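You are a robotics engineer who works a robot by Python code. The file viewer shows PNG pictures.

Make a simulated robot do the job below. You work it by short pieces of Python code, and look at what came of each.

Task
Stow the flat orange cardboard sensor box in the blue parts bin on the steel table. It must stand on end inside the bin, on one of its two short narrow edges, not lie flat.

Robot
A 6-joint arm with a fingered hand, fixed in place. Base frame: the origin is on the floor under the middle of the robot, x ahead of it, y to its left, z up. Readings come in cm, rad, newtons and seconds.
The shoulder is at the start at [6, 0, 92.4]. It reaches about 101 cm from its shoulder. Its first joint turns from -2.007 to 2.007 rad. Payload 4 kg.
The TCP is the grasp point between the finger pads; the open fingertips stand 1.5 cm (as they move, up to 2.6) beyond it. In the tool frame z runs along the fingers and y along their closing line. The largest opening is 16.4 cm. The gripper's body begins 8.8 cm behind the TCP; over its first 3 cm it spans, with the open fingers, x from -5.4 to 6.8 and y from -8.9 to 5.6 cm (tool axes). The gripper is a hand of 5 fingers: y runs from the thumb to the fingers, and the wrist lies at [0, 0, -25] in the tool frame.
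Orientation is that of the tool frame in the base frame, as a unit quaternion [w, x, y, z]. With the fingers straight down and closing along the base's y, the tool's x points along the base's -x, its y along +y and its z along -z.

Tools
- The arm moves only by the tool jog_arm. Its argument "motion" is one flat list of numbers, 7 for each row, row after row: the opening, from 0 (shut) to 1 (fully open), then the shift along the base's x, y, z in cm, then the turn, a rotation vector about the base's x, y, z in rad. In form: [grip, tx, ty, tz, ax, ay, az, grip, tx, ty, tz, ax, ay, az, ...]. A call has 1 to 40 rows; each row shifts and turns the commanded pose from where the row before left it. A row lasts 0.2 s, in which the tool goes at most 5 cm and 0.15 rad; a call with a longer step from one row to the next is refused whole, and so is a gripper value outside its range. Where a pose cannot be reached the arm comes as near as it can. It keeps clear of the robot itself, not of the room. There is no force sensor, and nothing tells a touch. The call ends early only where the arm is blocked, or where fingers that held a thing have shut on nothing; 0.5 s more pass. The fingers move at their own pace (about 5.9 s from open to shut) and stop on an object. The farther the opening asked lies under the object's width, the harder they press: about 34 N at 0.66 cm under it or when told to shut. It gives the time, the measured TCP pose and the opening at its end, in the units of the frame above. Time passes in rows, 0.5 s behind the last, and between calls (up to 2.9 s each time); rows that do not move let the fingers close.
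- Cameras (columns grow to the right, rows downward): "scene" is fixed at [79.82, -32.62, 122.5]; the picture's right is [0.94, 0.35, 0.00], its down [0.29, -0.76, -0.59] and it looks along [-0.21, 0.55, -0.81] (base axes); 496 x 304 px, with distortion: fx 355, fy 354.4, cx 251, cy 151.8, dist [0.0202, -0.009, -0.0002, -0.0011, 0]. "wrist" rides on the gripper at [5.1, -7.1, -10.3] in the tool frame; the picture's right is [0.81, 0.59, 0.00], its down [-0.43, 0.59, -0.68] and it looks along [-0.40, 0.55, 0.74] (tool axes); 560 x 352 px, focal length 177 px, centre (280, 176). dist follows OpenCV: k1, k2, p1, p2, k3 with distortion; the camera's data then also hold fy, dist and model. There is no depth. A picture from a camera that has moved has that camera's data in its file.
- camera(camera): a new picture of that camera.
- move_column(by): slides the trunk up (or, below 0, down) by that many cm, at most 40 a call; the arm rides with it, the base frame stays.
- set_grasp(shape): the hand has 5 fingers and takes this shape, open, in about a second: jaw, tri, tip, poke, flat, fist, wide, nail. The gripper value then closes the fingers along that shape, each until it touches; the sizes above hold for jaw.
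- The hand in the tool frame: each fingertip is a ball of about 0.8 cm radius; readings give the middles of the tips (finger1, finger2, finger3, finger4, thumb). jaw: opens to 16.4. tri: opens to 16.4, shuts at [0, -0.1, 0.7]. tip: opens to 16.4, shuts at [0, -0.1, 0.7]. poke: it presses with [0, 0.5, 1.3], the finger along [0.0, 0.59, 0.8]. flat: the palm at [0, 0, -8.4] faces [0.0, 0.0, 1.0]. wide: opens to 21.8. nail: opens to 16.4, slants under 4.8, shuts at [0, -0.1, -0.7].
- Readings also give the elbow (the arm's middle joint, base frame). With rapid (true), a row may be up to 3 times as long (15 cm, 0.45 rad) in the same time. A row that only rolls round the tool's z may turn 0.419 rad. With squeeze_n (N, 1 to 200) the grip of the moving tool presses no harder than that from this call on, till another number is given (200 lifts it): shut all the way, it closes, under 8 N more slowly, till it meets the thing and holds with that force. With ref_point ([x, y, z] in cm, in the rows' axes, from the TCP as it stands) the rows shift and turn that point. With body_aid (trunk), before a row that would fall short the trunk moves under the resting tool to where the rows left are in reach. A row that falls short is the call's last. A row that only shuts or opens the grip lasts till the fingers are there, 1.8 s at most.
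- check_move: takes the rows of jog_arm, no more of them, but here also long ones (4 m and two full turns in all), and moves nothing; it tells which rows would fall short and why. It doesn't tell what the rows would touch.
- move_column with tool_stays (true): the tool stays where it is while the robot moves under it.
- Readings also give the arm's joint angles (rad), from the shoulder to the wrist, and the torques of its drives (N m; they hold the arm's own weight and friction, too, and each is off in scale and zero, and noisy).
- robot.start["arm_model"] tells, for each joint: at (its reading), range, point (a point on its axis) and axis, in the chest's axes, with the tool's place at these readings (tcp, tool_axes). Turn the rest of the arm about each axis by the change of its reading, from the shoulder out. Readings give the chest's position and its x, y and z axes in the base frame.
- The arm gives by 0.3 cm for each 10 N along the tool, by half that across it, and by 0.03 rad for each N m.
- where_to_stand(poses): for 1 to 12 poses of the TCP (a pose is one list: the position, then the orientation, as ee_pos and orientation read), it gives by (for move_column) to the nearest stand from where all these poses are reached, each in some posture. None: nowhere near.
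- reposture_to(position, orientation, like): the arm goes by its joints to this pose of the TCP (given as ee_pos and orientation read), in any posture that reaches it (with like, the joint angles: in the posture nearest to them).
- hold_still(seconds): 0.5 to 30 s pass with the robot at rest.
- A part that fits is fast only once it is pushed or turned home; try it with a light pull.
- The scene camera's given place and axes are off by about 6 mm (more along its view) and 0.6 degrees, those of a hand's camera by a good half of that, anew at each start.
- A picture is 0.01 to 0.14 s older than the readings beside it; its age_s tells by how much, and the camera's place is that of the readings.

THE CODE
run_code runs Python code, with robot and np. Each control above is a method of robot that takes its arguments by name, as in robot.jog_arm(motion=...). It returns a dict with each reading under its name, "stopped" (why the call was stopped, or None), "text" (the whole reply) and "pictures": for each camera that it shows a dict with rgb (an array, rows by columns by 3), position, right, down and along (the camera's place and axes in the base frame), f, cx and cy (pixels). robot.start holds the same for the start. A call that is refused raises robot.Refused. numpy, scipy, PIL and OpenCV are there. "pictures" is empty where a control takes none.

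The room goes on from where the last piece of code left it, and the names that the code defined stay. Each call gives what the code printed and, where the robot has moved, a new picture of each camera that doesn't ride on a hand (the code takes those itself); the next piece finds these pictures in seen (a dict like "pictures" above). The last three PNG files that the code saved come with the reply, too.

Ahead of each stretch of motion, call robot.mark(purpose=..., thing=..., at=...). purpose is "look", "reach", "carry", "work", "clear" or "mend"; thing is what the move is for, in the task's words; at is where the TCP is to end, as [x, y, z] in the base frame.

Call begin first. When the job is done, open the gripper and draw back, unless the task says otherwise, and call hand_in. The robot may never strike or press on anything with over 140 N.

Request:
begin()

```text
The code runs in /workdir/runs/start0.
t: 0.0
ee_pos: [33.27, 29.39, 68.11]
orientation: [0.0, 0.0, 1.0, -0.001]
finger_gap: 16.38
shape: jaw
fingertips: [[8.46, -2.81, 0.69], [5.36, 7.33, 0.73], [-5.27, 7.3, 0.66], [-8.48, -2.78, 0.7], [-0.06, -8.95, 0.73]]
joint angles: [-0.824, 0.307, 0.0, 2.25, 0.002, 0.585, -0.747]
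joint torques: [-2.2, -15.19, 0.62, -7.03, 0.07, -0.26, -0.11]
elbow: [15.73, 10.47, 125.07]
trunk travel left (down, up): [-45.2, 53.8]
chest position: [0.1, 0.23, 92.42]
chest axes: [[1.0, -0.0002, -0.0006], [0.0002, 1.0, -0.0019], [0.0006, 0.0019, 1.0]]
at 0 s; pictures: scene
```

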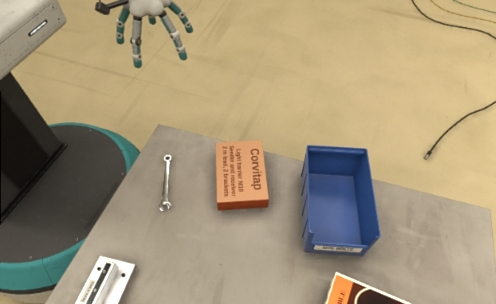

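```python
import numpy as np, cv2
from PIL import Image
s=robot.start
for k,v in s.items():
    if k not in('pictures',): print(k, v)
for k,p in s['pictures'].items():
    print(k,{a:b for a,b in p.items() if a!='rgb'})
sc=robot.camera(camera='scene')['pictures']['scene']
w=robot.camera(camera='wrist')['pictures']['wrist']
print({a:b for a,b in w.items() if a!='rgb'})
Image.fromarray(sc['rgb']).resize((496*3,304*3),Image.LANCZOS).save('sc.png')
Image.fromarray(w['rgb']).resize((560*2,352*2),Image.LANCZOS).save('w.png')
```

```text
stopped None
text t: 0.0
ee_pos: [33.27, 29.39, 68.11]
orientation: [0.0, 0.0, 1.0, -0.001]
finger_gap: 16.38
shape: jaw
fingertips: [[8.46, -2.81, 0.69], [5.36, 7.33, 0.73], [-5.27, 7.3, 0.66], [-8.48, -2.78, 0.7], [-0.06, -8.95, 0.73]]
joint angles: [-0.824, 0.307, 0.0, 2.25, 0.002, 0.585, -0.747]
joint torques: [-2.2, -15.19, 0.62, -7.03, 0.07, -0.26, -0.11]
elbow: [15.73, 10.47, 125.07]
trunk travel left (down, up): [-45.2, 53.8]
chest position: [0.1, 0.23, 92.42]
chest axes: [[1.0, -0.0002, -0.0006], [0.0002, 1.0, -0.0019], [0.0006, 0.0019, 1.0]]
t 0.0
ee_pos [33.27, 29.39, 68.11]
orientation [0.0, 0.0, 1.0, -0.001]
finger_gap 16.38
shape jaw
fingertips [[8.46, -2.81, 0.69], [5.36, 7.33, 0.73], [-5.27, 7.3, 0.66], [-8.48, -2.78, 0.7], [-0.06, -8.95, 0.73]]
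joint angles [-0.824, 0.307, 0.0, 2.25, 0.002, 0.585, -0.747]
joint torques [-2.2, -15.19, 0.62, -7.03, 0.07, -0.26, -0.11]
elbow [15.73, 10.47, 125.07]
trunk travel left (down, up) [-45.2, 53.8]
chest position [0.1, 0.23, 92.42]
chest axes [[1.0, -0.0002, -0.0006], [0.0002, 1.0, -0.0019], [0.0006, 0.0019, 1.0]]
arm_model {'at': [-0.82432, 0.30631, 0.0, 2.25025, 0.00105, 0.58434, -0.747], 'range': [[-1.95477, 1.95477], [-0.31416, 2.70526], [0.0, 0.0], [0.03491, 2.56563], [-2.86234, 2.86234], [-1.41372, 1.41372], [-3.00197, 3.00197]], 'point': [[5.95, -0.16, -9.96], [5.94, -0.18, 0.04], [8.1, 2.15, 10.13], [15.67, 10.3, 32.52], [22.73, 17.94, 23.91], [33.05, 29.13, 1.02], [33.05, 29.15, -5.98]], 'axis': [[0.0006, 0.0019, -1.0], [-0.7341, 0.679, 0.0008], [0.0, 0.0, 0.0], [-0.7341, 0.679, 0.0008], [0.3754, 0.4069, -0.8327], [-0.7336, 0.6796, 0.0014], [0.0007, 0.0027, -1.0]], 'slides': [False, False, False, False, False, False, False], 'tcp': [33.06, 29.2, -23.99], 'tool_axes': [[-1.0, 0.0002, -0.0007], [0.0002, 1.0, 0.0027], [0.0007, 0.0027, -1.0]]}
scene {'position': array([ 79.82, -32.62, 122.5 ]), 'right': array([0.9354, 0.3537, 0.    ]), 'down': array([ 0.2857, -0.7554, -0.5897]), 'along': array([-0.2086,  0.5516, -0.8076]), 'f': 355.0, 'cx': 251.0, 'cy': 151.8, 'fy': 354.4, 'dist': array([ 0.0202, -0.009 , -0.0002, -0.0011,  0.    ]), 'model': 'radial', 'age_s': 0.113}
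wrist {'position': array([27.99, 22.41, 78.49]), 'right': array([-0.8092,  0.5875, -0.001 ]), 'down': array([0.4324, 0.5967, 0.6761]), 'along': array([ 0.3978,  0.5466, -0.7368]), 'f': 177.0, 'cx': 280.0, 'cy': 176.0, 'age_s': 0.11}
{'position': array([27.99, 22.41, 78.49]), 'right': array([-0.8092,  0.5875, -0.001 ]), 'down': array([0.4324, 0.5967, 0.6761]), 'along': array([ 0.3978,  0.5466, -0.7368]), 'f': 177.0, 'cx': 280.0, 'cy': 176.0, 'age_s': 0.11}
at 0 s; pictures: sc.png, w.png
```

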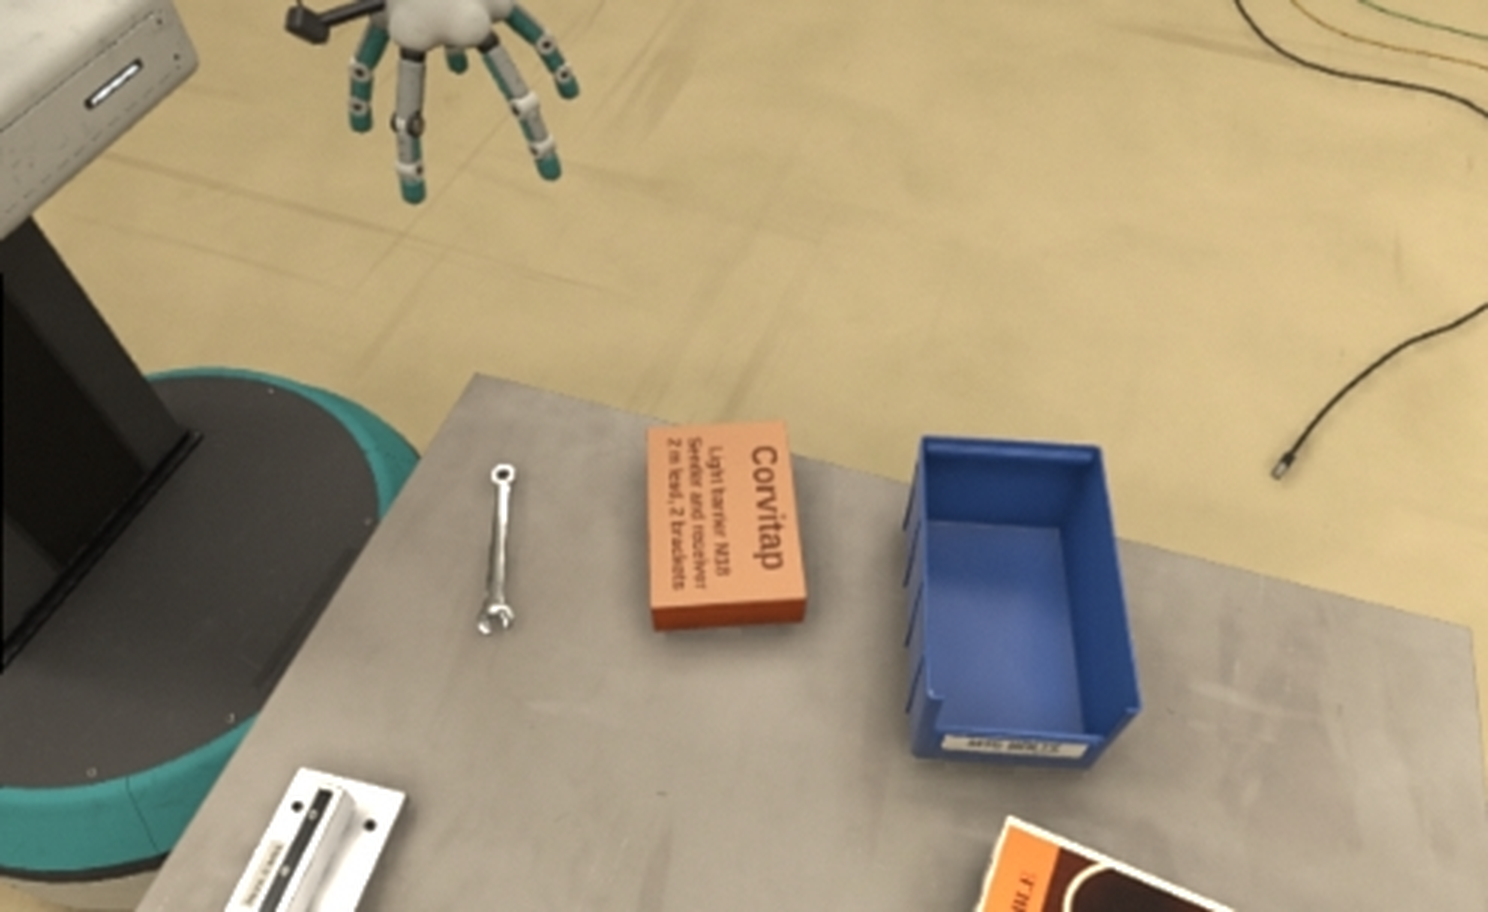

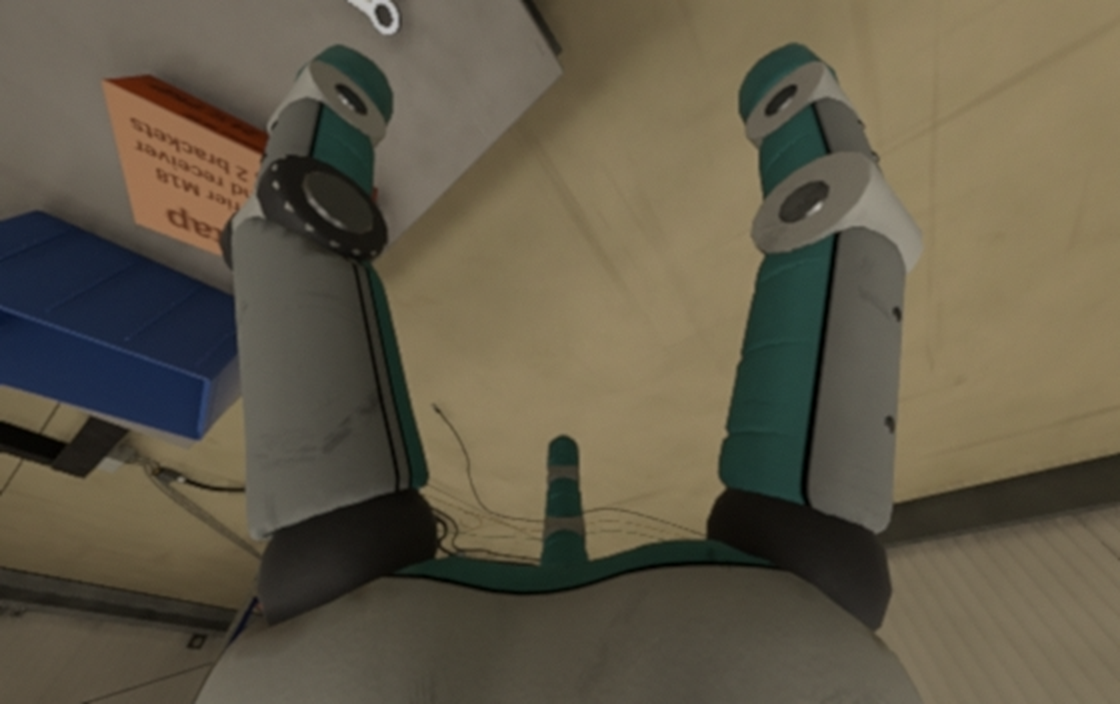

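```python
def avg(cam,n=6):
    ps=[robot.camera(camera=cam)['pictures'][cam] for _ in range(n)]
    p=dict(ps[-1]); p['rgb']=np.mean([q['rgb'].astype(float) for q in ps],0).round().astype(np.uint8); return p
sc0=avg('scene'); w0=avg('wrist')
def crop(p,x0,y0,x1,y1,k,name,pts=None,lines=None,grid=10,gamma=1):
    im=p['rgb'][y0:y1,x0:x1]
    im=(255*(im/255.)**gamma).astype(np.uint8)
    im=cv2.resize(im,None,fx=k,fy=k,interpolation=cv2.INTER_CUBIC).copy()
    f=lambda u,v:(int(round((u-x0+.5)*k-.5)),int(round((v-y0+.5)*k-.5)))
    if grid:
        for x in range((x0//grid+1)*grid,x1,grid):
            a=f(x,y0)[0]; cv2.line(im,(a,0),(a,8),(255,255,0),1); cv2.putText(im,str(x),(a-12,20),0,.4,(255,255,0),1)
            for y in range((y0//grid+1)*grid,y1,grid): cv2.circle(im,f(x,y),1,(255,255,0),-1)
        for y in range((y0//grid+1)*grid,y1,grid):
            a=f(x0,y)[1]; cv2.line(im,(0,a),(8,a),(255,255,0),1); cv2.putText(im,str(y),(10,a+4),0,.4,(255,255,0),1)
    if pts is not None:
        for u,v in pts: cv2.circle(im,f(u,v),4,(0,255,0),1)
    if lines is not None:
        for a,b in lines: cv2.line(im,f(*a),f(*b),(0,255,0),1,cv2.LINE_AA)
    Image.fromarray(im).save(name)
crop(sc0,150,115,290,225,9,'a.png')
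crop(sc0,285,135,400,270,8,'b.png',gamma=.7)
crop(w0,0,0,300,240,4,'c.png',grid=20,gamma=.7)
```

```text
at 0 s; pictures: a.png, b.png, c.png
```

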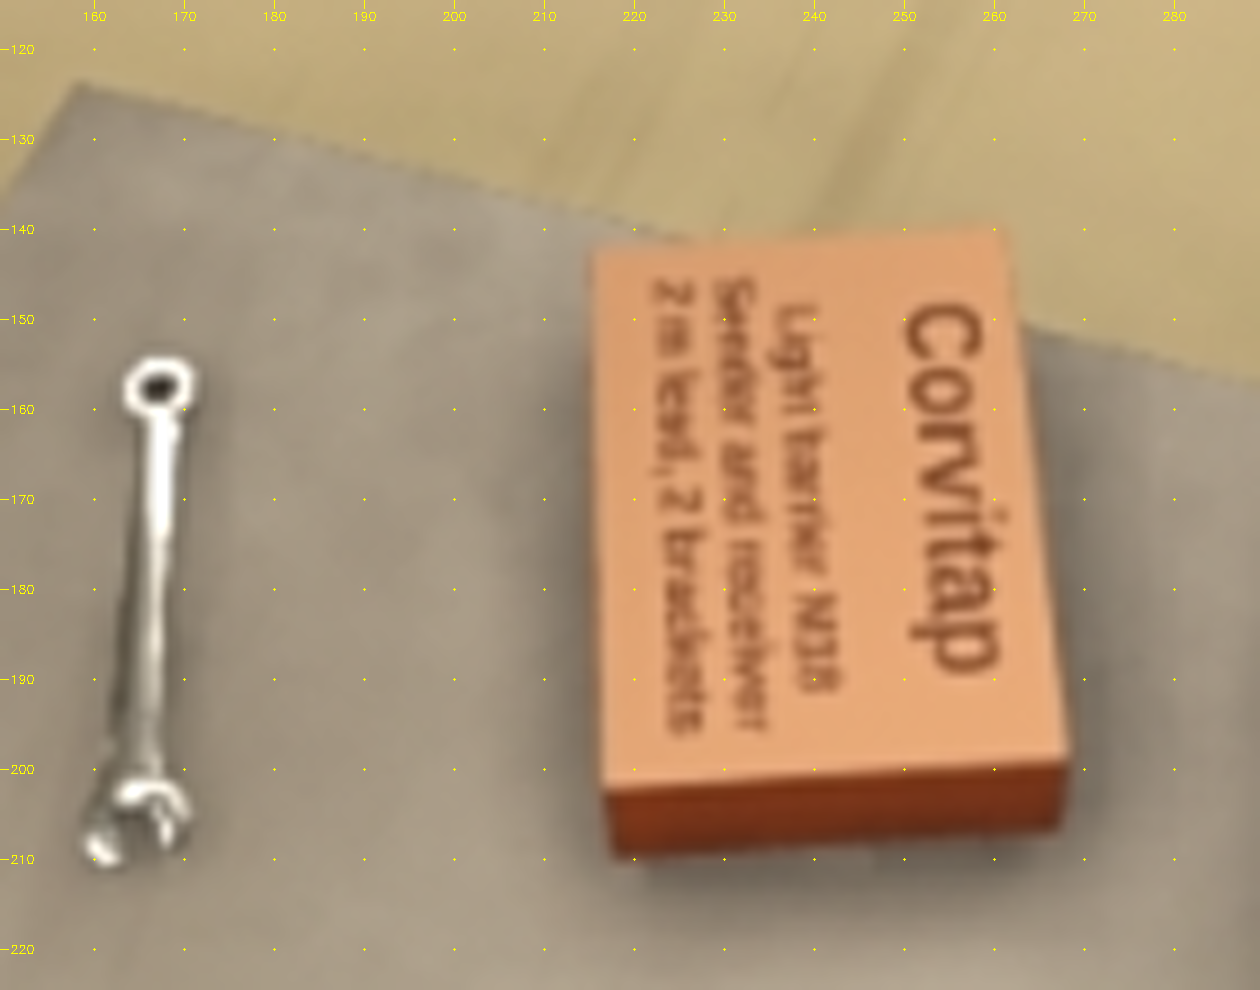

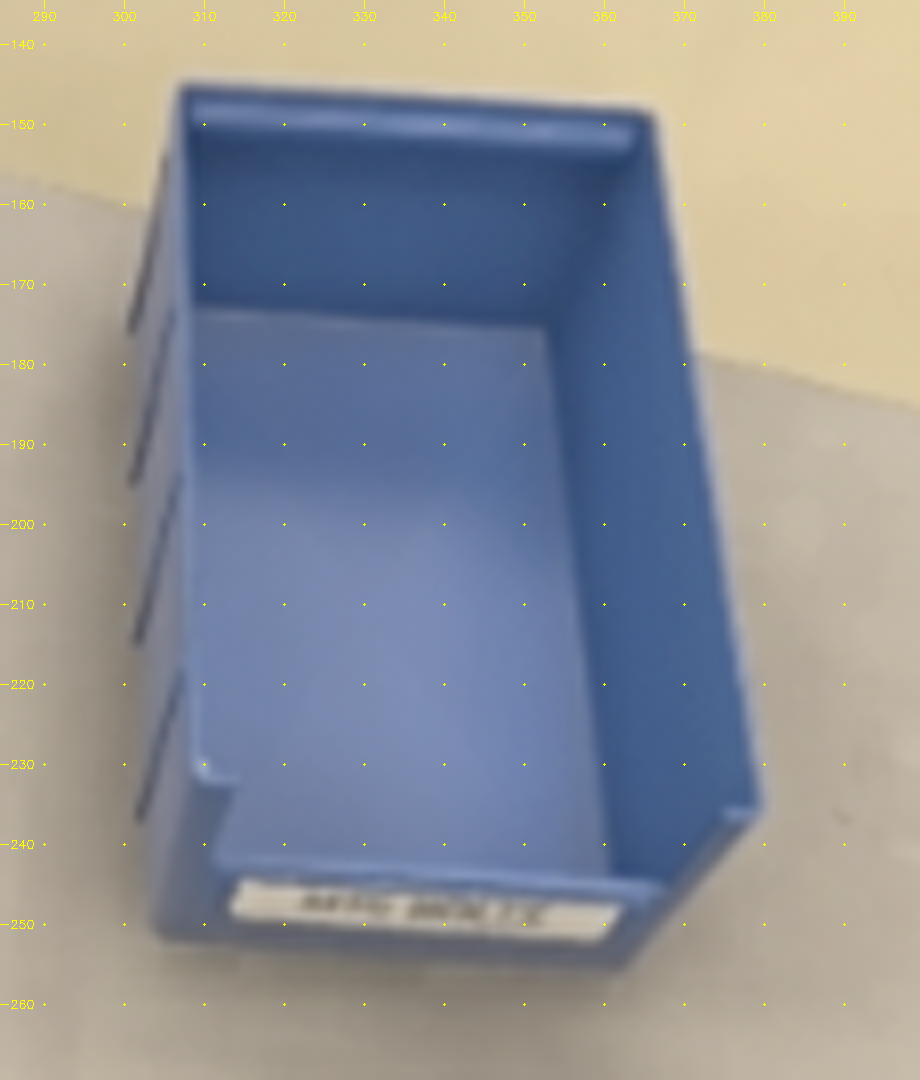

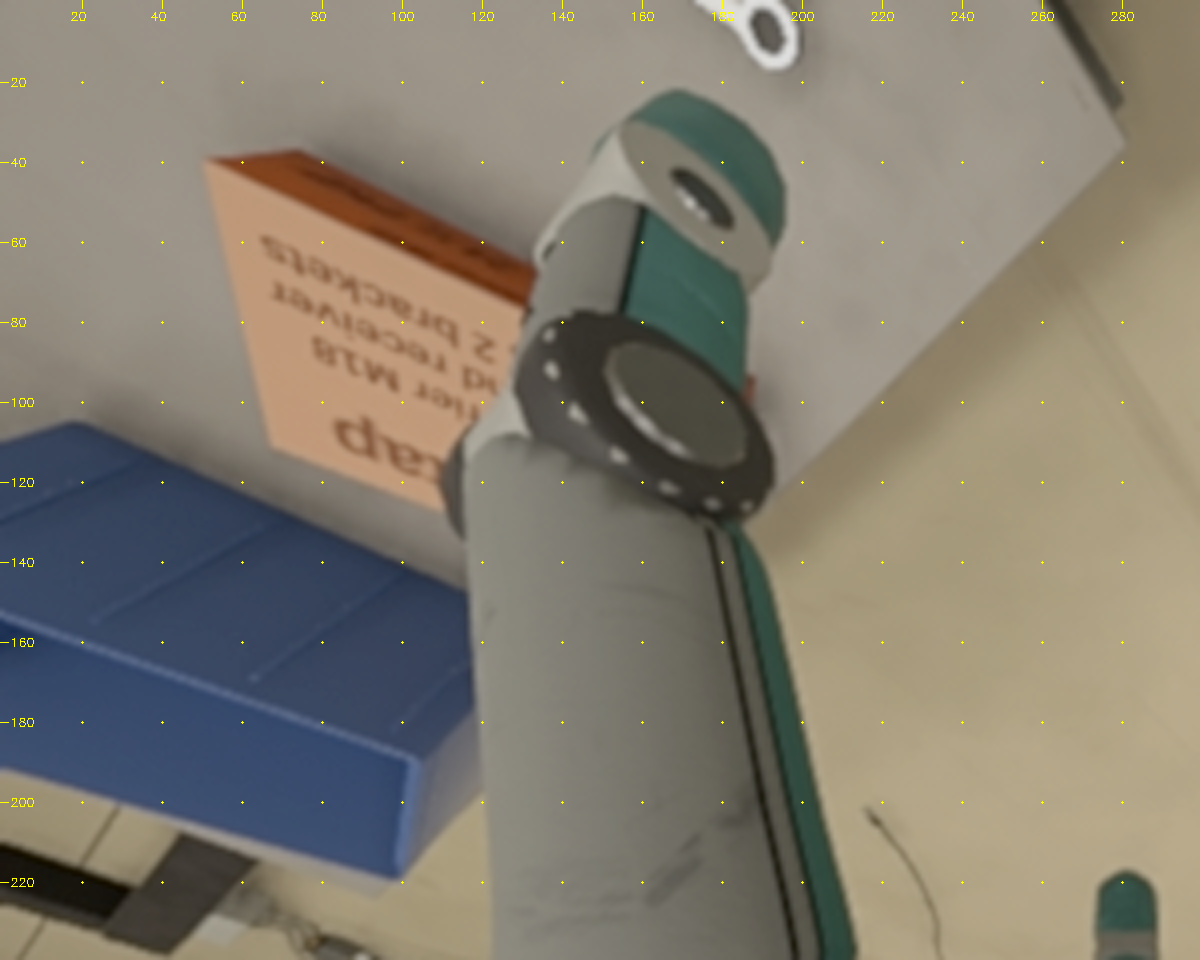

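```python
from scipy.spatial.transform import Rotation as Rot
from scipy.optimize import least_squares
def K(p): return np.array([[p['f'],0,p['cx']],[0,p.get('fy',p['f']),p['cy']],[0,0,1.]])
def Rc(p): return np.array([p['right'],p['down'],p['along']]).T
OFF=0.5
def ray(p,uv):
    d=np.array(p.get('dist',np.zeros(5)),float)
    x=cv2.undistortPoints(np.array([[[uv[0]+OFF,uv[1]+OFF]]],float),K(p),d)[0,0]
    v=Rc(p)@np.array([x[0],x[1],1]); return np.array(p['position']),v/np.linalg.norm(v)
def proj(p,X):
    X=np.atleast_2d(X).astype(float); c=(X-p['position'])@Rc(p)
    d=np.array(p.get('dist',np.zeros(5)),float)
    return cv2.projectPoints(c,np.zeros(3),np.zeros(3),K(p),d)[0][:,0]-OFF
def tri(obs):
    A=np.zeros((3,3));b=np.zeros(3);rs=[ray(p,uv) for p,uv in obs]
    for o,v in rs:
        M=np.eye(3)-np.outer(v,v);A+=M;b+=M@o
    X=np.linalg.solve(A,b)
    return X,[np.linalg.norm(np.cross(X-o,v)) for o,v in rs]
def onz(p,uv,z):
    o,v=ray(p,uv); return o+v*(z-o[2])/v[2]
np.set_printoptions(precision=3,suppress=True,linewidth=150)
M={'tablecorner':((158.2,123.4),(281,35.7)),'ring':((167.2,157.6),(191.5,7.6)),
'box top near-left':((216.4,202.1),(50.5,39.3)),'box top near-right':((268.3,198.9),(67.5,111)),'box bot near-left':((217.5,210.2),(74,37)),
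'bin top far-left':((306.8,145),(103.5,188.8)),'bin top far-right':((366,148.3),(100,219.3)),'bin bot near-left':((303.7,251.8),(18.5,104.5))}
for k,(a,b) in M.items(): print(k,*tri([(sc0,a),(w0,b)]))
def Rq(q): return Rot.from_quat([q[1],q[2],q[3],q[0]])
tips=Rq(s['orientation']).apply(s['fingertips'])+s['ee_pos']
crop(sc0,90,0,210,80,10,'a.png',pts=proj(sc0,tips))
```

```text
tablecorner [28.957 24.275 39.96 ] [np.float64(0.7762834469852292), np.float64(0.7762834469852281)]
ring [38.129 13.377 40.83 ] [np.float64(0.7336516029010733), np.float64(0.7336516029010874)]
box top near-left [57.663  3.74  44.423] [np.float64(0.6325607150247764), np.float64(0.6325607150247775)]
box top near-right [69.255  9.079 44.539] [np.float64(0.5856143011186152), np.float64(0.5856143011186082)]
box bot near-left [57.701  3.697 40.201] [np.float64(0.6987204013099593), np.float64(0.6987204013099519)]
bin top far-left [74.196 22.371 52.558] [np.float64(0.40836924336932673), np.float64(0.40836924336932906)]
bin top far-right [88.052 26.598 52.448] [np.float64(0.3814149589818674), np.float64(0.38141495898186434)]
bin bot near-left [81.178  0.854 40.316] [np.float64(0.5835209952352011), np.float64(0.5835209952352213)]
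at 0 s; pictures: a.png
```

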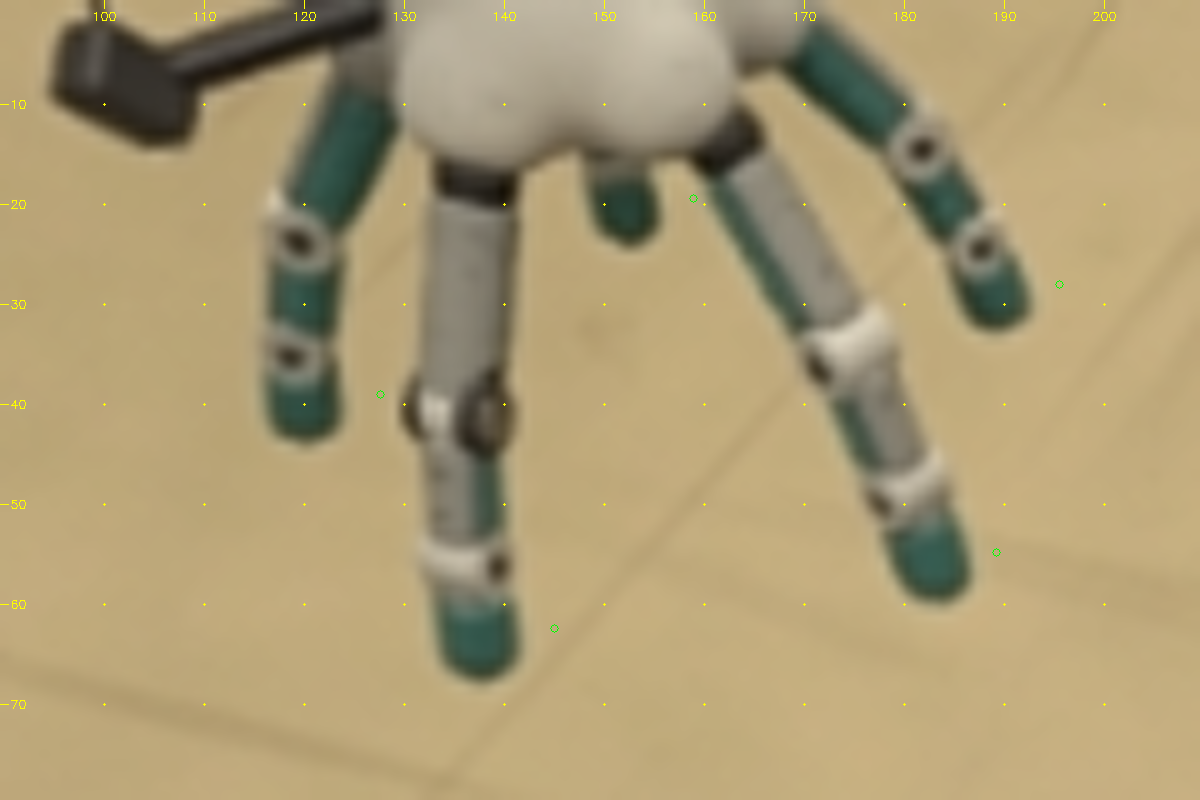

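```python
def adj_scene(p,c):
    q=dict(p); R=Rot.from_rotvec(c[3:6]).as_matrix()
    q['position']=np.array(p['position'])+c[:3]
    for k in('right','down','along'): q[k]=R@np.array(p[k])
    return q
def adj_wrist(p,c):
    q=dict(p); R0=Rc(p); R=R0@Rot.from_rotvec(c[3:6]).as_matrix()
    q['position']=np.array(p['position'])+R0@c[:3]
    q['right'],q['down'],q['along']=R.T
    return q
def fr(x,y,a,z): 
    return lambda u,v,w: np.array([x+u*np.cos(a)-v*np.sin(a), y+u*np.sin(a)+v*np.cos(a), z+w])
tipobs=[(120,40.3),(152.6,20.9),(189.2,29.2),(183,56.3),(137.5,63.7)]
def unpack(x):
    d=dict(cs=x[:6],cw=x[6:12],zt=x[12],box=x[13:19],bin=x[19:25],tc=x[25:27],ring=x[27:29]); return d
def res(x):
    d=unpack(x); S=adj_scene(sc0,d['cs']); W=adj_wrist(w0,d['cw']); zt=d['zt']; r=[]
    r+=list(d['cs'][:3]/.6)+list(d['cs'][3:]/.0105)+list(d['cw'][:3]/.3)+list(d['cw'][3:]/.006)
    def o(p,X,uv,sg=.4): r.extend((proj(p,X)[0]-uv)/sg)
    for t,uv in zip(tips,tipobs): o(S,t,uv,.7)
    o(W,tips[2],(281.2,224.2),1.5)
    bx,by,ba,bw,bl,bh=d['box']; B=fr(bx,by,ba,zt)
    o(S,B(-bw/2,-bl/2,bh),(216.4,202.1));o(S,B(bw/2,-bl/2,bh),(268.3,198.9));o(S,B(-bw/2,bl/2,bh),(215.2,141.9));o(S,B(bw/2,bl/2,bh),(261.3,139.7))
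    o(S,B(-bw/2,-bl/2,0),(217.5,210.2));o(S,B(bw/2,-bl/2,0),(267.2,206.8))
    o(W,B(-bw/2,-bl/2,bh),(50.5,39.3),.6);o(W,B(bw/2,-bl/2,bh),(67.5,111),.6);o(W,B(-bw/2,-bl/2,0),(74,37),.6);o(W,B(-bw/2,bl/2,0),(188.3,93.7),1)
    nx,ny,na,nw,nl,nh=d['bin']; N=fr(nx,ny,na,zt)
    o(S,N(-nw/2,nl/2,nh),(306.8,145));o(S,N(nw/2,nl/2,nh),(366,148.3));o(S,N(-nw/2,-nl/2,nh),(308.7,232));o(S,N(nw/2,-nl/2,nh),(379.8,236.8))
    o(S,N(-nw/2,-nl/2,0),(303.7,251.8),.7);o(S,N(nw/2,-nl/2,0),(363,256),.7)
    o(W,N(-nw/2,nl/2,nh),(103.5,188.8),.8);o(W,N(nw/2,nl/2,nh),(100,219.3),.8);o(W,N(-nw/2,-nl/2,0),(18.5,104.5),.8)
    o(S,[*d['tc'],zt],(158.2,123.4));o(W,[*d['tc'],zt],(281,35.7),.6)
    o(S,[*d['ring'],zt+.5],(167.2,157.6));o(W,[*d['ring'],zt+.5],(191.5,7.6),.8)
    return np.array(r)
x0=np.r_[np.zeros(12),40.3,60,15,.42,12.7,19,4.2,84,14,.3,14.5,23,12,29,24,38,13]
f=least_squares(res,x0); D=unpack(f.x); sd=unpack(np.sqrt(np.diag(np.linalg.inv(f.jac.T@f.jac))))
for k in D: print(k,D[k],sd[k])
print(f.fun)
S0=adj_scene(sc0,D['cs']); W0=adj_wrist(w0,D['cw']); zt=D['zt']
for uv in [(158.2,123.4),(210,137.5),(285,156.3),(400,185.5),(489.5,208.5),(45,303)]: print('edge',onz(S0,uv,zt))
bx,by,ba,bw,bl,bh=D['box']; B=fr(bx,by,ba,zt)
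for a in(-1,1):
    for b in (-1,1): print('box',B(a*bw/2,b*bl/2,0))
print('wrench',onz(S0,(167,157),zt),onz(S0,(165,208),zt),'plate',onz(S0,(100,256),zt),onz(S0,(135,264),zt),'book',onz(S0,(336,272),zt+1))
crop(w0,100,0,480,352,3,'c.png',grid=20,pts=proj(W0,tips))
```

```text
cs [ 0.638  0.8    0.003 -0.001 -0.    -0.009] [0.411 0.43  0.437 0.004 0.004 0.004]
cw [-0.197  0.112  0.094  0.003 -0.004  0.001] [0.153 0.163 0.189 0.004 0.004 0.004]
zt 40.41170838441391 0.3036271106051728
box [60.301 15.126  0.423 12.78  18.707  4.221] [0.193 0.207 0.005 0.107 0.155 0.103]
bin [85.353 13.695  0.283 14.453 22.757 12.064] [0.31  0.273 0.005 0.134 0.166 0.17 ]
tc [29.809 24.62 ] [0.184 0.201]
ring [38.825 13.766] [0.184 0.183]
[ 1.063  1.333  0.005 -0.088 -0.042 -0.825 -0.657  0.373  0.315  0.473 -0.742  0.159  0.922  0.284 -0.476 -0.47  -0.206 -0.173 -0.518 -0.282  0.836
  0.531 -0.225  0.235 -0.465  0.308 -0.678  0.153  0.267  0.405  0.122 -0.466 -0.008 -0.402  0.427  0.123 -0.431  0.4    0.447  0.101  0.041 -0.165
 -0.124  0.141 -0.135  0.645 -0.053  0.562  1.557 -0.76  -0.987 -1.04  -1.699  0.836  1.936  0.975  1.12   0.707 -0.077  0.364 -0.38  -1.789 -0.489
 -1.179 -0.801 -0.031  0.064  0.653  0.522  0.064]
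edge [29.948 24.479 40.412]
edge [46.868 24.916 40.412]
edge [69.568 26.043 40.412]
edge [101.136  27.488  40.412]
edge [123.19   28.414  40.412]
edge [ 32.143 -29.278  40.412]
box [58.317  3.974 40.412]
box [50.633 21.03  40.412]
box [69.968  9.223 40.412]
box [62.285 26.279 40.412]
wrench [38.363 14.293 40.412] [45.491 -0.111 40.412] plate [ 37.228 -16.413  40.412] [ 45.897 -15.265  40.412] book [89.874 -1.413 41.412]
at 0 s; pictures: c.png
```

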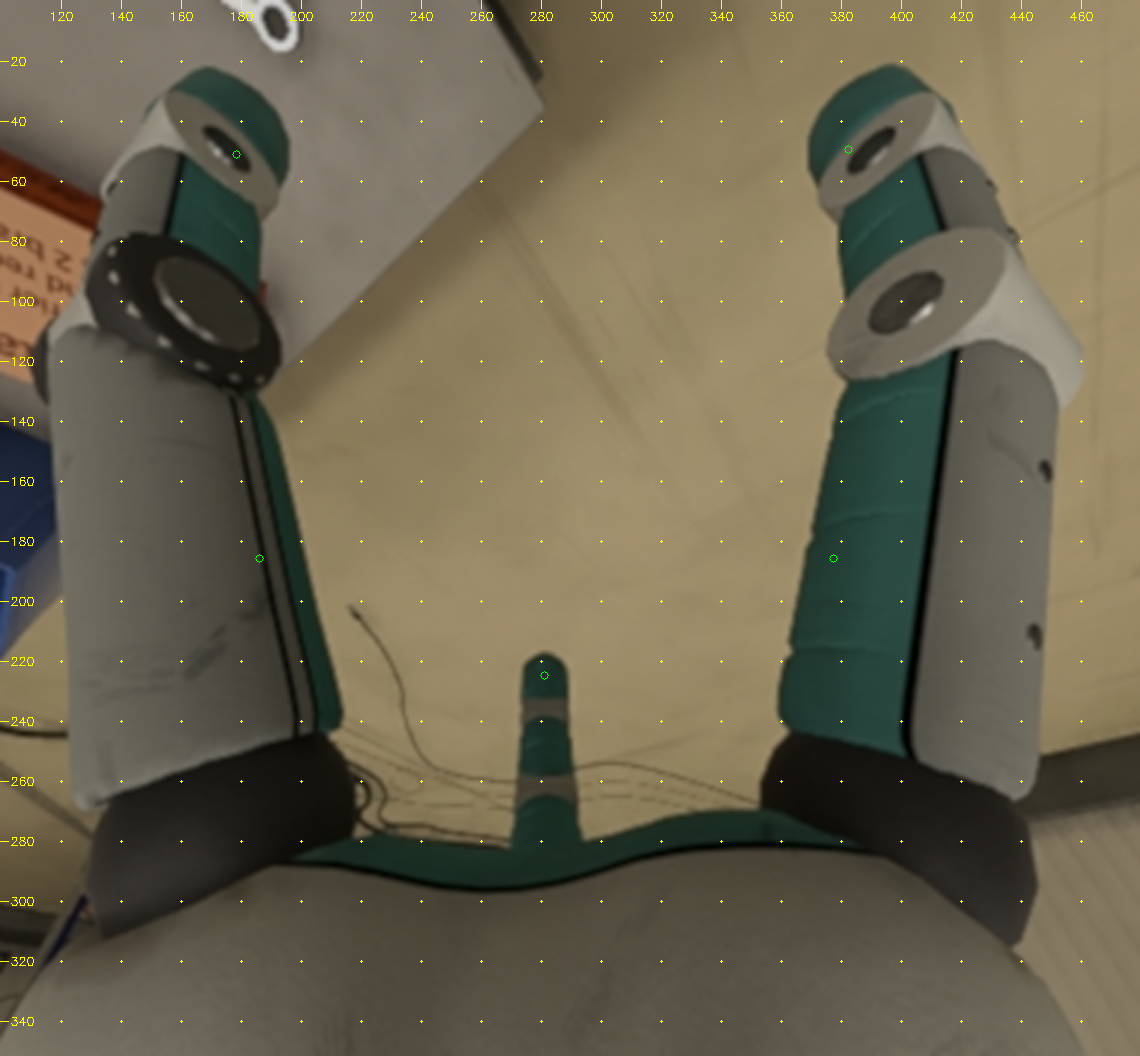

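```python
R0=Rq(s['orientation']); P0=np.array(s['ee_pos'])
for n,a,b in [('DIP',(118.7,35.2),(390,49.5)),('PIP',(119.4,23.8),(401.5,100))]:
    X,e=tri([(S0,a),(W0,b)]); o,v=ray(W0,b); X=o+v*((X-o)@v)
    t=R0.inv().apply(X-P0); u=np.array([.951,-.309,0]); print(n,t,e,'r',t@u,'lat',t@np.array([.309,.951,0]))
am=s['arm_model']; q0=np.array(am['at']); rng=np.array(am['range'])
def fk(q,chest=np.array(s['chest position']),full=False):
    T=np.eye(4); pts=[]
    for i in range(7):
        ax=np.array(am['axis'][i]); p=np.array(am['point'][i]); pts.append((T@np.r_[p,1])[:3]+chest)
        if not ax.any(): continue
        R=Rot.from_rotvec(ax/np.linalg.norm(ax)*(q[i]-q0[i])).as_matrix(); A=np.eye(4);A[:3,:3]=R;A[:3,3]=p-R@p; T=T@A
    P=(T@np.r_[am['tcp'],1])[:3]+chest; R=Rot.from_matrix(T[:3,:3]@np.array(am['tool_axes']).T)
    return (P,R,np.array(pts)) if full else (P,R)
idx=[0,1,3,4,5,6]
def ik(P,R,qi,dz=0,bound=True):
    ch=np.array(s['chest position'])+[0,0,dz]
    def f(x):
        q=np.zeros(7);q[idx]=x;p,r=fk(q,ch); return np.r_[p-P,30*(r*R.inv()).as_rotvec()]
    lo,hi=rng[idx,0],rng[idx,1]
    if not bound: lo=lo-3;hi=hi+3
    r=least_squares(f,np.clip(np.array(qi)[idx],lo+1e-4,hi-1e-4),bounds=(lo,hi)); q=np.zeros(7);q[idx]=r.x; return q,np.linalg.norm(r.fun)
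print(fk(q0)[0])
import inspect
print([m for m in dir(robot) if not m.startswith('_')])
```

```text
DIP [ 8.119 -3.352 -1.257] [np.float64(0.053448155099512056), np.float64(0.05344815509950607)] r 8.757370110746843 lat -0.6787580396836876
PIP [ 7.027 -2.933 -4.375] [np.float64(0.02207535831307334), np.float64(0.022075358313065195)] r 7.588948578333522 lat -0.6176091525158154
[33.16 29.43 68.43]
['Refused', 'start']
at 0 s; pictures: none, as the robot has not moved
```

```python
from scipy.spatial.transform import Slerp
def quat(R): q=R.as_quat(); return [q[3],q[0],q[1],q[2]]
a4=np.array([-np.sin(np.radians(72)),-np.cos(np.radians(72)),0])  # tool direction of finger4
def grasp_pose(box,zt,d=3.2,h=2.25,th=np.radians(11)):
    bx,by,ba,bw,bl,bh=box; B=fr(bx,by,ba,zt)
    inn=np.array([np.sin(ba),-np.cos(ba),0]); up=np.array([0,0,1.])
    z=-up*np.cos(th)+inn*np.sin(th); a=inn*np.cos(th)+up*np.sin(th)
    R=Rot.align_vectors([z,a],[[0,0,1],a4])[0]
    r=(bw+1.6)/1.902; pin=a4*r*.309+[0,0,.7]
    return B(0,bl/2-d,h)-R.apply(pin),R
Pg,Rg=grasp_pose(D['box'],zt)
Rb=Rot.from_rotvec([0,0,ba]); Pb=np.array([bx,by,zt+bh/2])
Rtb=Rg.inv()*Rb; Ptb=Rg.inv().apply(Pb-Pg)
def place_pose(binp,zt,Ptb,Rtb,bl,u=3.4,v=0,dz=0):
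    nx,ny,na,nw,nl,nh=binp; N=fr(nx,ny,na,zt)
    Rbf=Rot.align_vectors([[0,0,1],[-np.cos(na),-np.sin(na),0]],[[0,1,0],[0,0,1]])[0]
    R=Rbf*Rtb.inv(); return N(u,v,.3+bl/2+dz)-R.apply(Ptb),R
Pf,Rf=place_pose(D['bin'],zt,Ptb,Rtb,bl)
print(Pg,quat(Rg),Pf,quat(Rf))
q=q0
for P,R in [(Pg+[0,0,8],Rg),(Pg,Rg)]:
    q,e=ik(P,R,q);print(q,e)
sl=Slerp([0,1],Rot.concatenate([Rg,Rf]))
for t in np.linspace(0,1,11):
    P=(Pg+[0,0,20])*(1-t)+(Pf+[0,0,15])*t; q,e=ik(P,sl(t),q);print(round(t,1),q,round(e,2))
q,e=ik(Pf,Rf,q);print(q,e)
def rows(poses,P,R):
    out=[]
    for g,p,r in poses:
        out+=[float(g),*map(float,p-P),*map(float,(r*R.inv()).as_rotvec())];P,R=p,r
    return out
print(robot.check_move(motion=rows([(1,Pg+[0,0,8],Rg),(1,Pg,Rg),(1,Pg+[0,0,20],Rg),(1,Pf+[0,0,15],Rf),(1,Pf,Rf)],P0,R0))['text'])
robot.mark(purpose='reach',thing='orange cardboard sensor box',at=[float(v) for v in Pg])
r=robot.set_grasp(shape='tri'); print(r['text'])
sc1=avg('scene'); w1=avg('wrist'); r1=r
def tipsof(r): return Rq(r['orientation']).apply(r['fingertips'])+r['ee_pos']
crop(sc1,90,0,220,80,9,'a.png',pts=proj(S0,tipsof(r)))
crop(w1,0,0,560,352,2,'c.png',grid=40)
```

```text
[56.777 22.95  42.903] [np.float64(0.07136740385903523), np.float64(0.4028738509884282), np.float64(0.9102231879674268), np.float64(-0.0639773549202324)] [88.252 14.538 58.646] [np.float64(0.009870305990279047), np.float64(0.7374702874073283), np.float64(0.2270287930629613), np.float64(0.6360016347238314)]
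[-0.509  1.003  0.     1.602 -0.355  0.584  0.073] 3.8751420356622605e-11
[-0.509  1.195  0.     1.482 -0.398  0.517  0.123] 7.804748376334913e-14
0.0 [-0.509  0.746  0.     1.694 -0.287  0.741 -0.012] 0.0
0.1 [-0.425  0.711  0.     1.717 -0.153  0.609 -0.048] 0.0
0.2 [-0.347  0.69   0.     1.734  0.044  0.483 -0.14 ] 0.0
0.3 [-0.277  0.684  0.     1.746  0.349  0.372 -0.332] 0.0
0.4 [-0.217  0.693  0.     1.75   0.822  0.3   -0.682] 0.0
0.5 [-0.169  0.716  0.     1.747  1.412  0.297 -1.138] 0.0
0.6 [-0.134  0.751  0.     1.732  1.906  0.362 -1.484] 0.0
0.7 [-0.113  0.799  0.     1.704  2.25   0.46  -1.665] 0.0
0.8 [-0.106  0.856  0.     1.658  2.504  0.566 -1.741] 0.0
0.9 [-0.112  0.922  0.     1.592  2.718  0.664 -1.76 ] 0.0
1.0 [-0.115  0.997  0.     1.494  2.862  0.74  -1.711] 0.75
[-0.107  1.356  0.     1.245  2.862  0.849 -1.734] 1.1688792233657836
would fall short: row 4, 5 (row 4: joint 4 at its end (1 is at the shoulder); short by 0.6 cm and 0.052 rad; another posture of the arm reaches the last pose; with body_aid the robot looks for a place from which the rows are in reach)
fingertips at the last pose, as now bent (base frame): [[88.6, 20.2, 65.8], [91.6, 10.0, 65.8], [90.6, 6.3, 55.9], [87.1, 14.3, 49.9], [85.9, 22.8, 55.9]]
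t: 0.9
ee_pos: [33.28, 29.41, 68.14]
orientation: [-0.001, 0.0, 1.0, -0.001]
finger_gap: 16.38
shape: tri
fingertips: [[11.14, -3.67, -0.95], [5.36, 7.33, 0.73], [-5.27, 7.3, 0.66], [-11.14, -3.64, -0.98], [-0.06, -8.95, 0.73]]
joint angles: [-0.824, 0.307, 0.0, 2.248, 0.0, 0.586, -0.747]
joint torques: [-2.38, -15.32, 0.83, -6.75, 0.12, -0.19, -0.13]
elbow: [15.75, 10.38, 124.84]
trunk travel left (down, up): [-45.2, 53.8]
chest position: [0.1, 0.23, 92.42]
chest axes: [[1.0, 0.0, -0.0006], [0.0, 1.0, -0.0019], [0.0006, 0.0019, 1.0]]
at 1 s; pictures: scene, a.png, c.png
```

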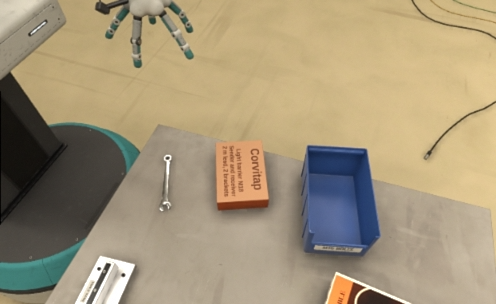

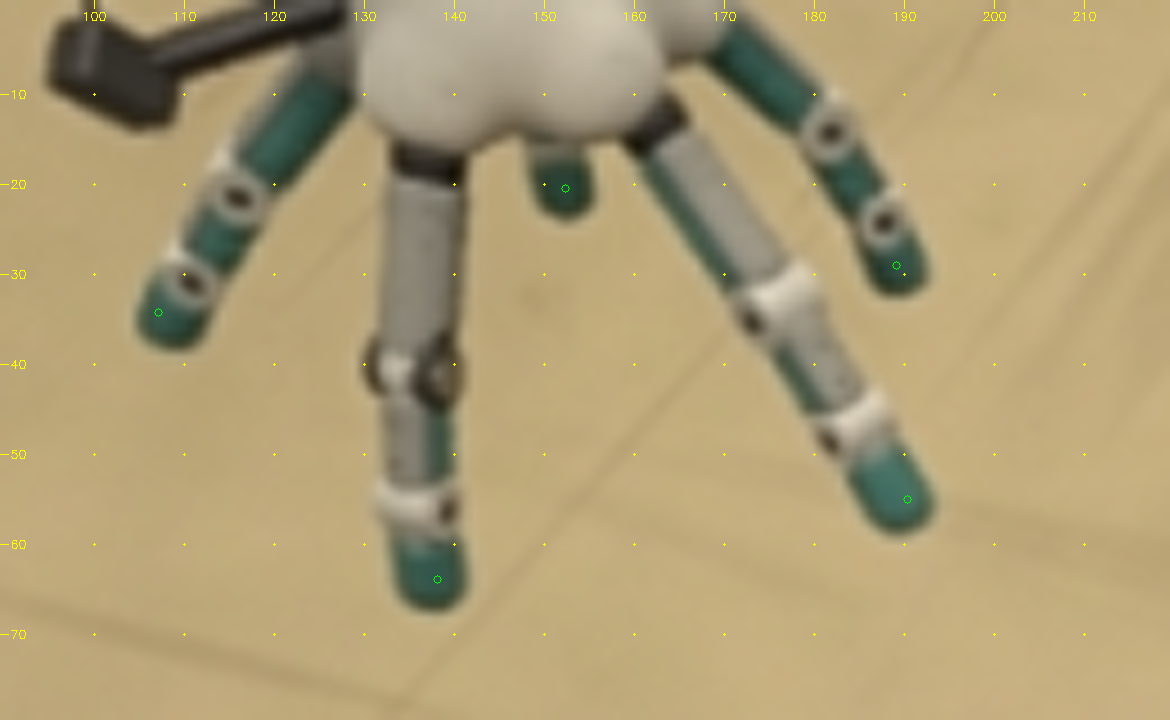

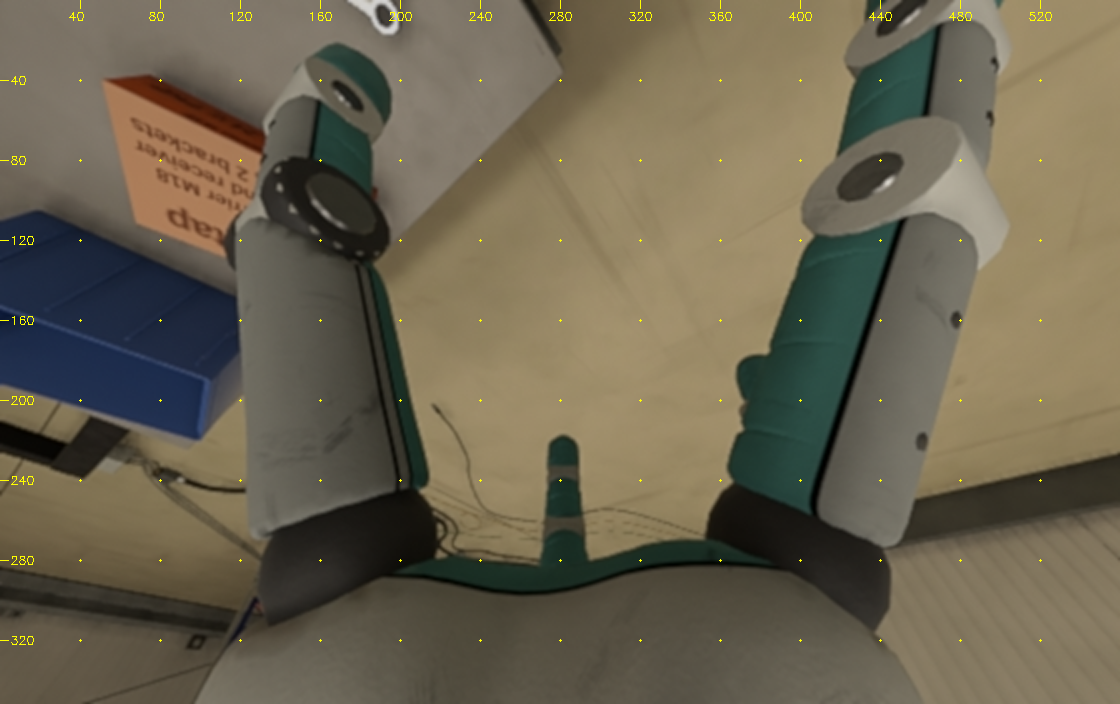

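```python
P1=np.array(r1['ee_pos']);R1=Rq(r1['orientation'])
Pg,Rg=grasp_pose(D['box'],zt,d=3.2,h=2.35,th=np.radians(12))
Rtb=Rg.inv()*Rb; Ptb=Rg.inv().apply(Pb-Pg); Pf,Rf=place_pose(D['bin'],zt,Ptb,Rtb,bl)
qa,_=ik(Pg+[0,0,14],Rg,q0); qb,e=ik(Pf+[0,0,15],Rf,[-.1,1,0,1.5,-.2,-.8,1.4]); print(qa,qb,e, ik(Pf,Rf,qb))
path=[(1,Pg+[0,0,8],Rg),(1,Pg,Rg),(1,Pg+[0,0,14],Rg)]
def corners(P,R,Ptb,Rtb): 
    c=np.array([[a*bw/2,b*bl/2,c*bh/2] for a in(-1,1) for b in(-1,1) for c in(-1,1)])
    return R.apply(Rtb.apply(c)+Ptb)+P
for t in np.linspace(0,1,21)[1:]:
    P,R=fk(qa+(qb-qa)*t); path.append((1,P,R)); c=corners(P,R,Ptb,Rtb); print(round(t,2),P,c[:,2].min().round(1),c[:,0].max().round(1))
path.append((1,Pf,Rf))
cm=robot.check_move(motion=rows(path,P1,R1)); print(cm)
tg=Rg.apply(r1['fingertips'])+Pg; print(tg, Rb.inv().apply(tg-Pb)+[0,0,bh/2])
```

```text
[-0.517  0.871  0.     1.659 -0.345  0.662  0.058] [-0.129  0.988  0.     1.504 -0.229 -0.721  1.396] 2.3256761961240944e-14 (array([-0.128,  1.343,  0.   ,  1.266, -0.204, -0.835,  1.36 ]), np.float64(3.8619342854069235e-14))
0.05 [58.58  23.337 56.751] 53.1 70.8
0.1 [60.414 23.664 56.669] 51.9 71.7
0.15 [62.269 23.927 56.712] 50.7 72.5
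0.2 [64.137 24.118 56.882] 49.6 73.3
0.25 [66.01  24.23  57.175] 48.5 74.2
0.3 [67.878 24.258 57.591] 47.6 75.0
0.35 [69.733 24.197 58.125] 46.8 76.6
0.4 [71.565 24.043 58.776] 46.2 78.4
0.45 [73.363 23.792 59.539] 45.7 80.1
0.5 [75.118 23.442 60.409] 45.4 81.7
0.55 [76.821 22.99  61.381] 45.4 83.2
0.6 [78.46  22.436 62.45 ] 45.5 84.7
0.65 [80.026 21.781 63.609] 45.9 86.0
0.7 [81.51  21.024 64.852] 46.6 87.2
0.75 [82.903 20.168 66.172] 47.5 88.4
0.8 [84.194 19.216 67.561] 48.6 89.4
0.85 [85.377 18.17  69.012] 50.0 90.3
0.9 [86.443 17.036 70.516] 51.7 91.1
0.95 [87.385 15.818 72.065] 53.6 91.8
1.0 [88.197 14.522 73.65 ] 55.7 92.4
{'stopped': None, 'text': 'every row is in reach\nfingertips at the last pose, as now bent (base frame): [[87.1, 21.4, 68.2], [91.6, 10.0, 65.8], [90.5, 6.3, 55.9], [84.8, 13.6, 47.6], [85.7, 22.7, 55.9]]', 'every row is in reach': '', 'fingertips at the last pose, as now bent (base frame)': [[87.1, 21.4, 68.2], [91.6, 10.0, 65.8], [90.5, 6.3, 55.9], [84.8, 13.6, 47.6], [85.7, 22.7, 55.9]], 'pictures': {}}
[[46.572 28.723 41.923]
 [58.725 31.564 40.716]
 [65.754 23.89  42.888]
 [61.382 12.679 46.356]
 [50.227 16.809 42.834]] [[-6.933 18.036  1.511]
 [ 5.315 15.634  0.304]
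 [ 8.571  5.751  2.476]
 [-0.019 -2.676  5.944]
 [-8.493  5.671  2.422]]
at 1 s; pictures: scene
```

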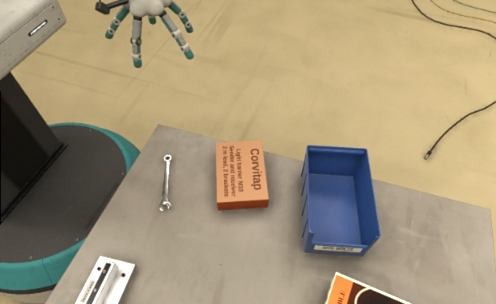

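```python
def ease(t): return t*t*(3-2*t)
def seg(Pa,Ra,Pb_,Rb_,n,g,via=None):
    sl=Slerp([0,1],Rot.concatenate([Ra,Rb_])); out=[]
    for t in np.linspace(0,1,n+1)[1:]:
        u=ease(t); p=Pa*(1-u)+Pb_*u if via is None else (1-u)**2*Pa+2*u*(1-u)*via+u*u*Pb_
        out.append((g,p,sl(u)))
    return out
CP,CR=P0.copy(),R0
def go(path,**kw):
    global CP,CR
    r=robot.jog_arm(motion=rows(path,CP,CR),**kw); CP,CR=path[-1][1].copy(),path[-1][2]
    print(r['text']); print('stopped',r['stopped'],'err',np.array(r['ee_pos'])-CP,(Rq(r['orientation'])*CR.inv()).as_rotvec()); return r
Ppre=Pg+[0,0,7.5]
r2=go(seg(CP,CR,Ppre,Rg,14,.95,via=Ppre+[-3,1,10]))
sc2=avg('scene'); w2=avg('wrist')
def boxlines(p,Pb,Rb,dims):
    c=np.array([[a,b,c] for a in(-.5,.5) for b in(-.5,.5) for c in(-.5,.5)])*dims; u=proj(p,Rb.apply(c)+Pb)
    return [(u[i],u[j]) for i in range(8) for j in range(i) if bin(i^j).count('1')==1]
W2=adj_wrist(w2,D['cw'])
crop(sc2,160,50,320,220,6,'a.png',pts=proj(S0,tipsof(r2)))
crop(w2,0,0,560,352,2,'c.png',grid=40,lines=boxlines(W2,Pb,Rb,[bw,bl,bh]),pts=proj(W2,tipsof(r2)))
```

```text
t: 4.6
ee_pos: [56.64, 22.86, 50.6]
orientation: [0.077, 0.4, 0.911, -0.069]
finger_gap: 15.32
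shape: tri
fingertips: [[11.38, -3.62, -1.11], [4.98, 6.87, 0.62], [-4.95, 6.89, 0.58], [-11.16, -3.62, -0.99], [-0.02, -8.62, 0.56]]
joint angles: [-0.517, 1.002, 0.0, 1.611, -0.382, 0.581, 0.099]
joint torques: [-1.69, -24.84, 0.78, -6.36, 0.08, -0.12, -0.2]
elbow: [33.62, 15.51, 108.28]
joints allow a turn about the tool's z of: [2.793, -3.142]
trunk travel left (down, up): [-45.2, 53.8]
chest position: [0.07, 0.21, 92.35]
chest axes: [[1.0, 0.0, -0.0017], [0.0, 1.0, -0.002], [0.0017, 0.002, 1.0]]
stopped None err [-0.135 -0.093  0.139] [0.002 0.001 0.006]
at 5 s; pictures: scene, a.png, c.png
```

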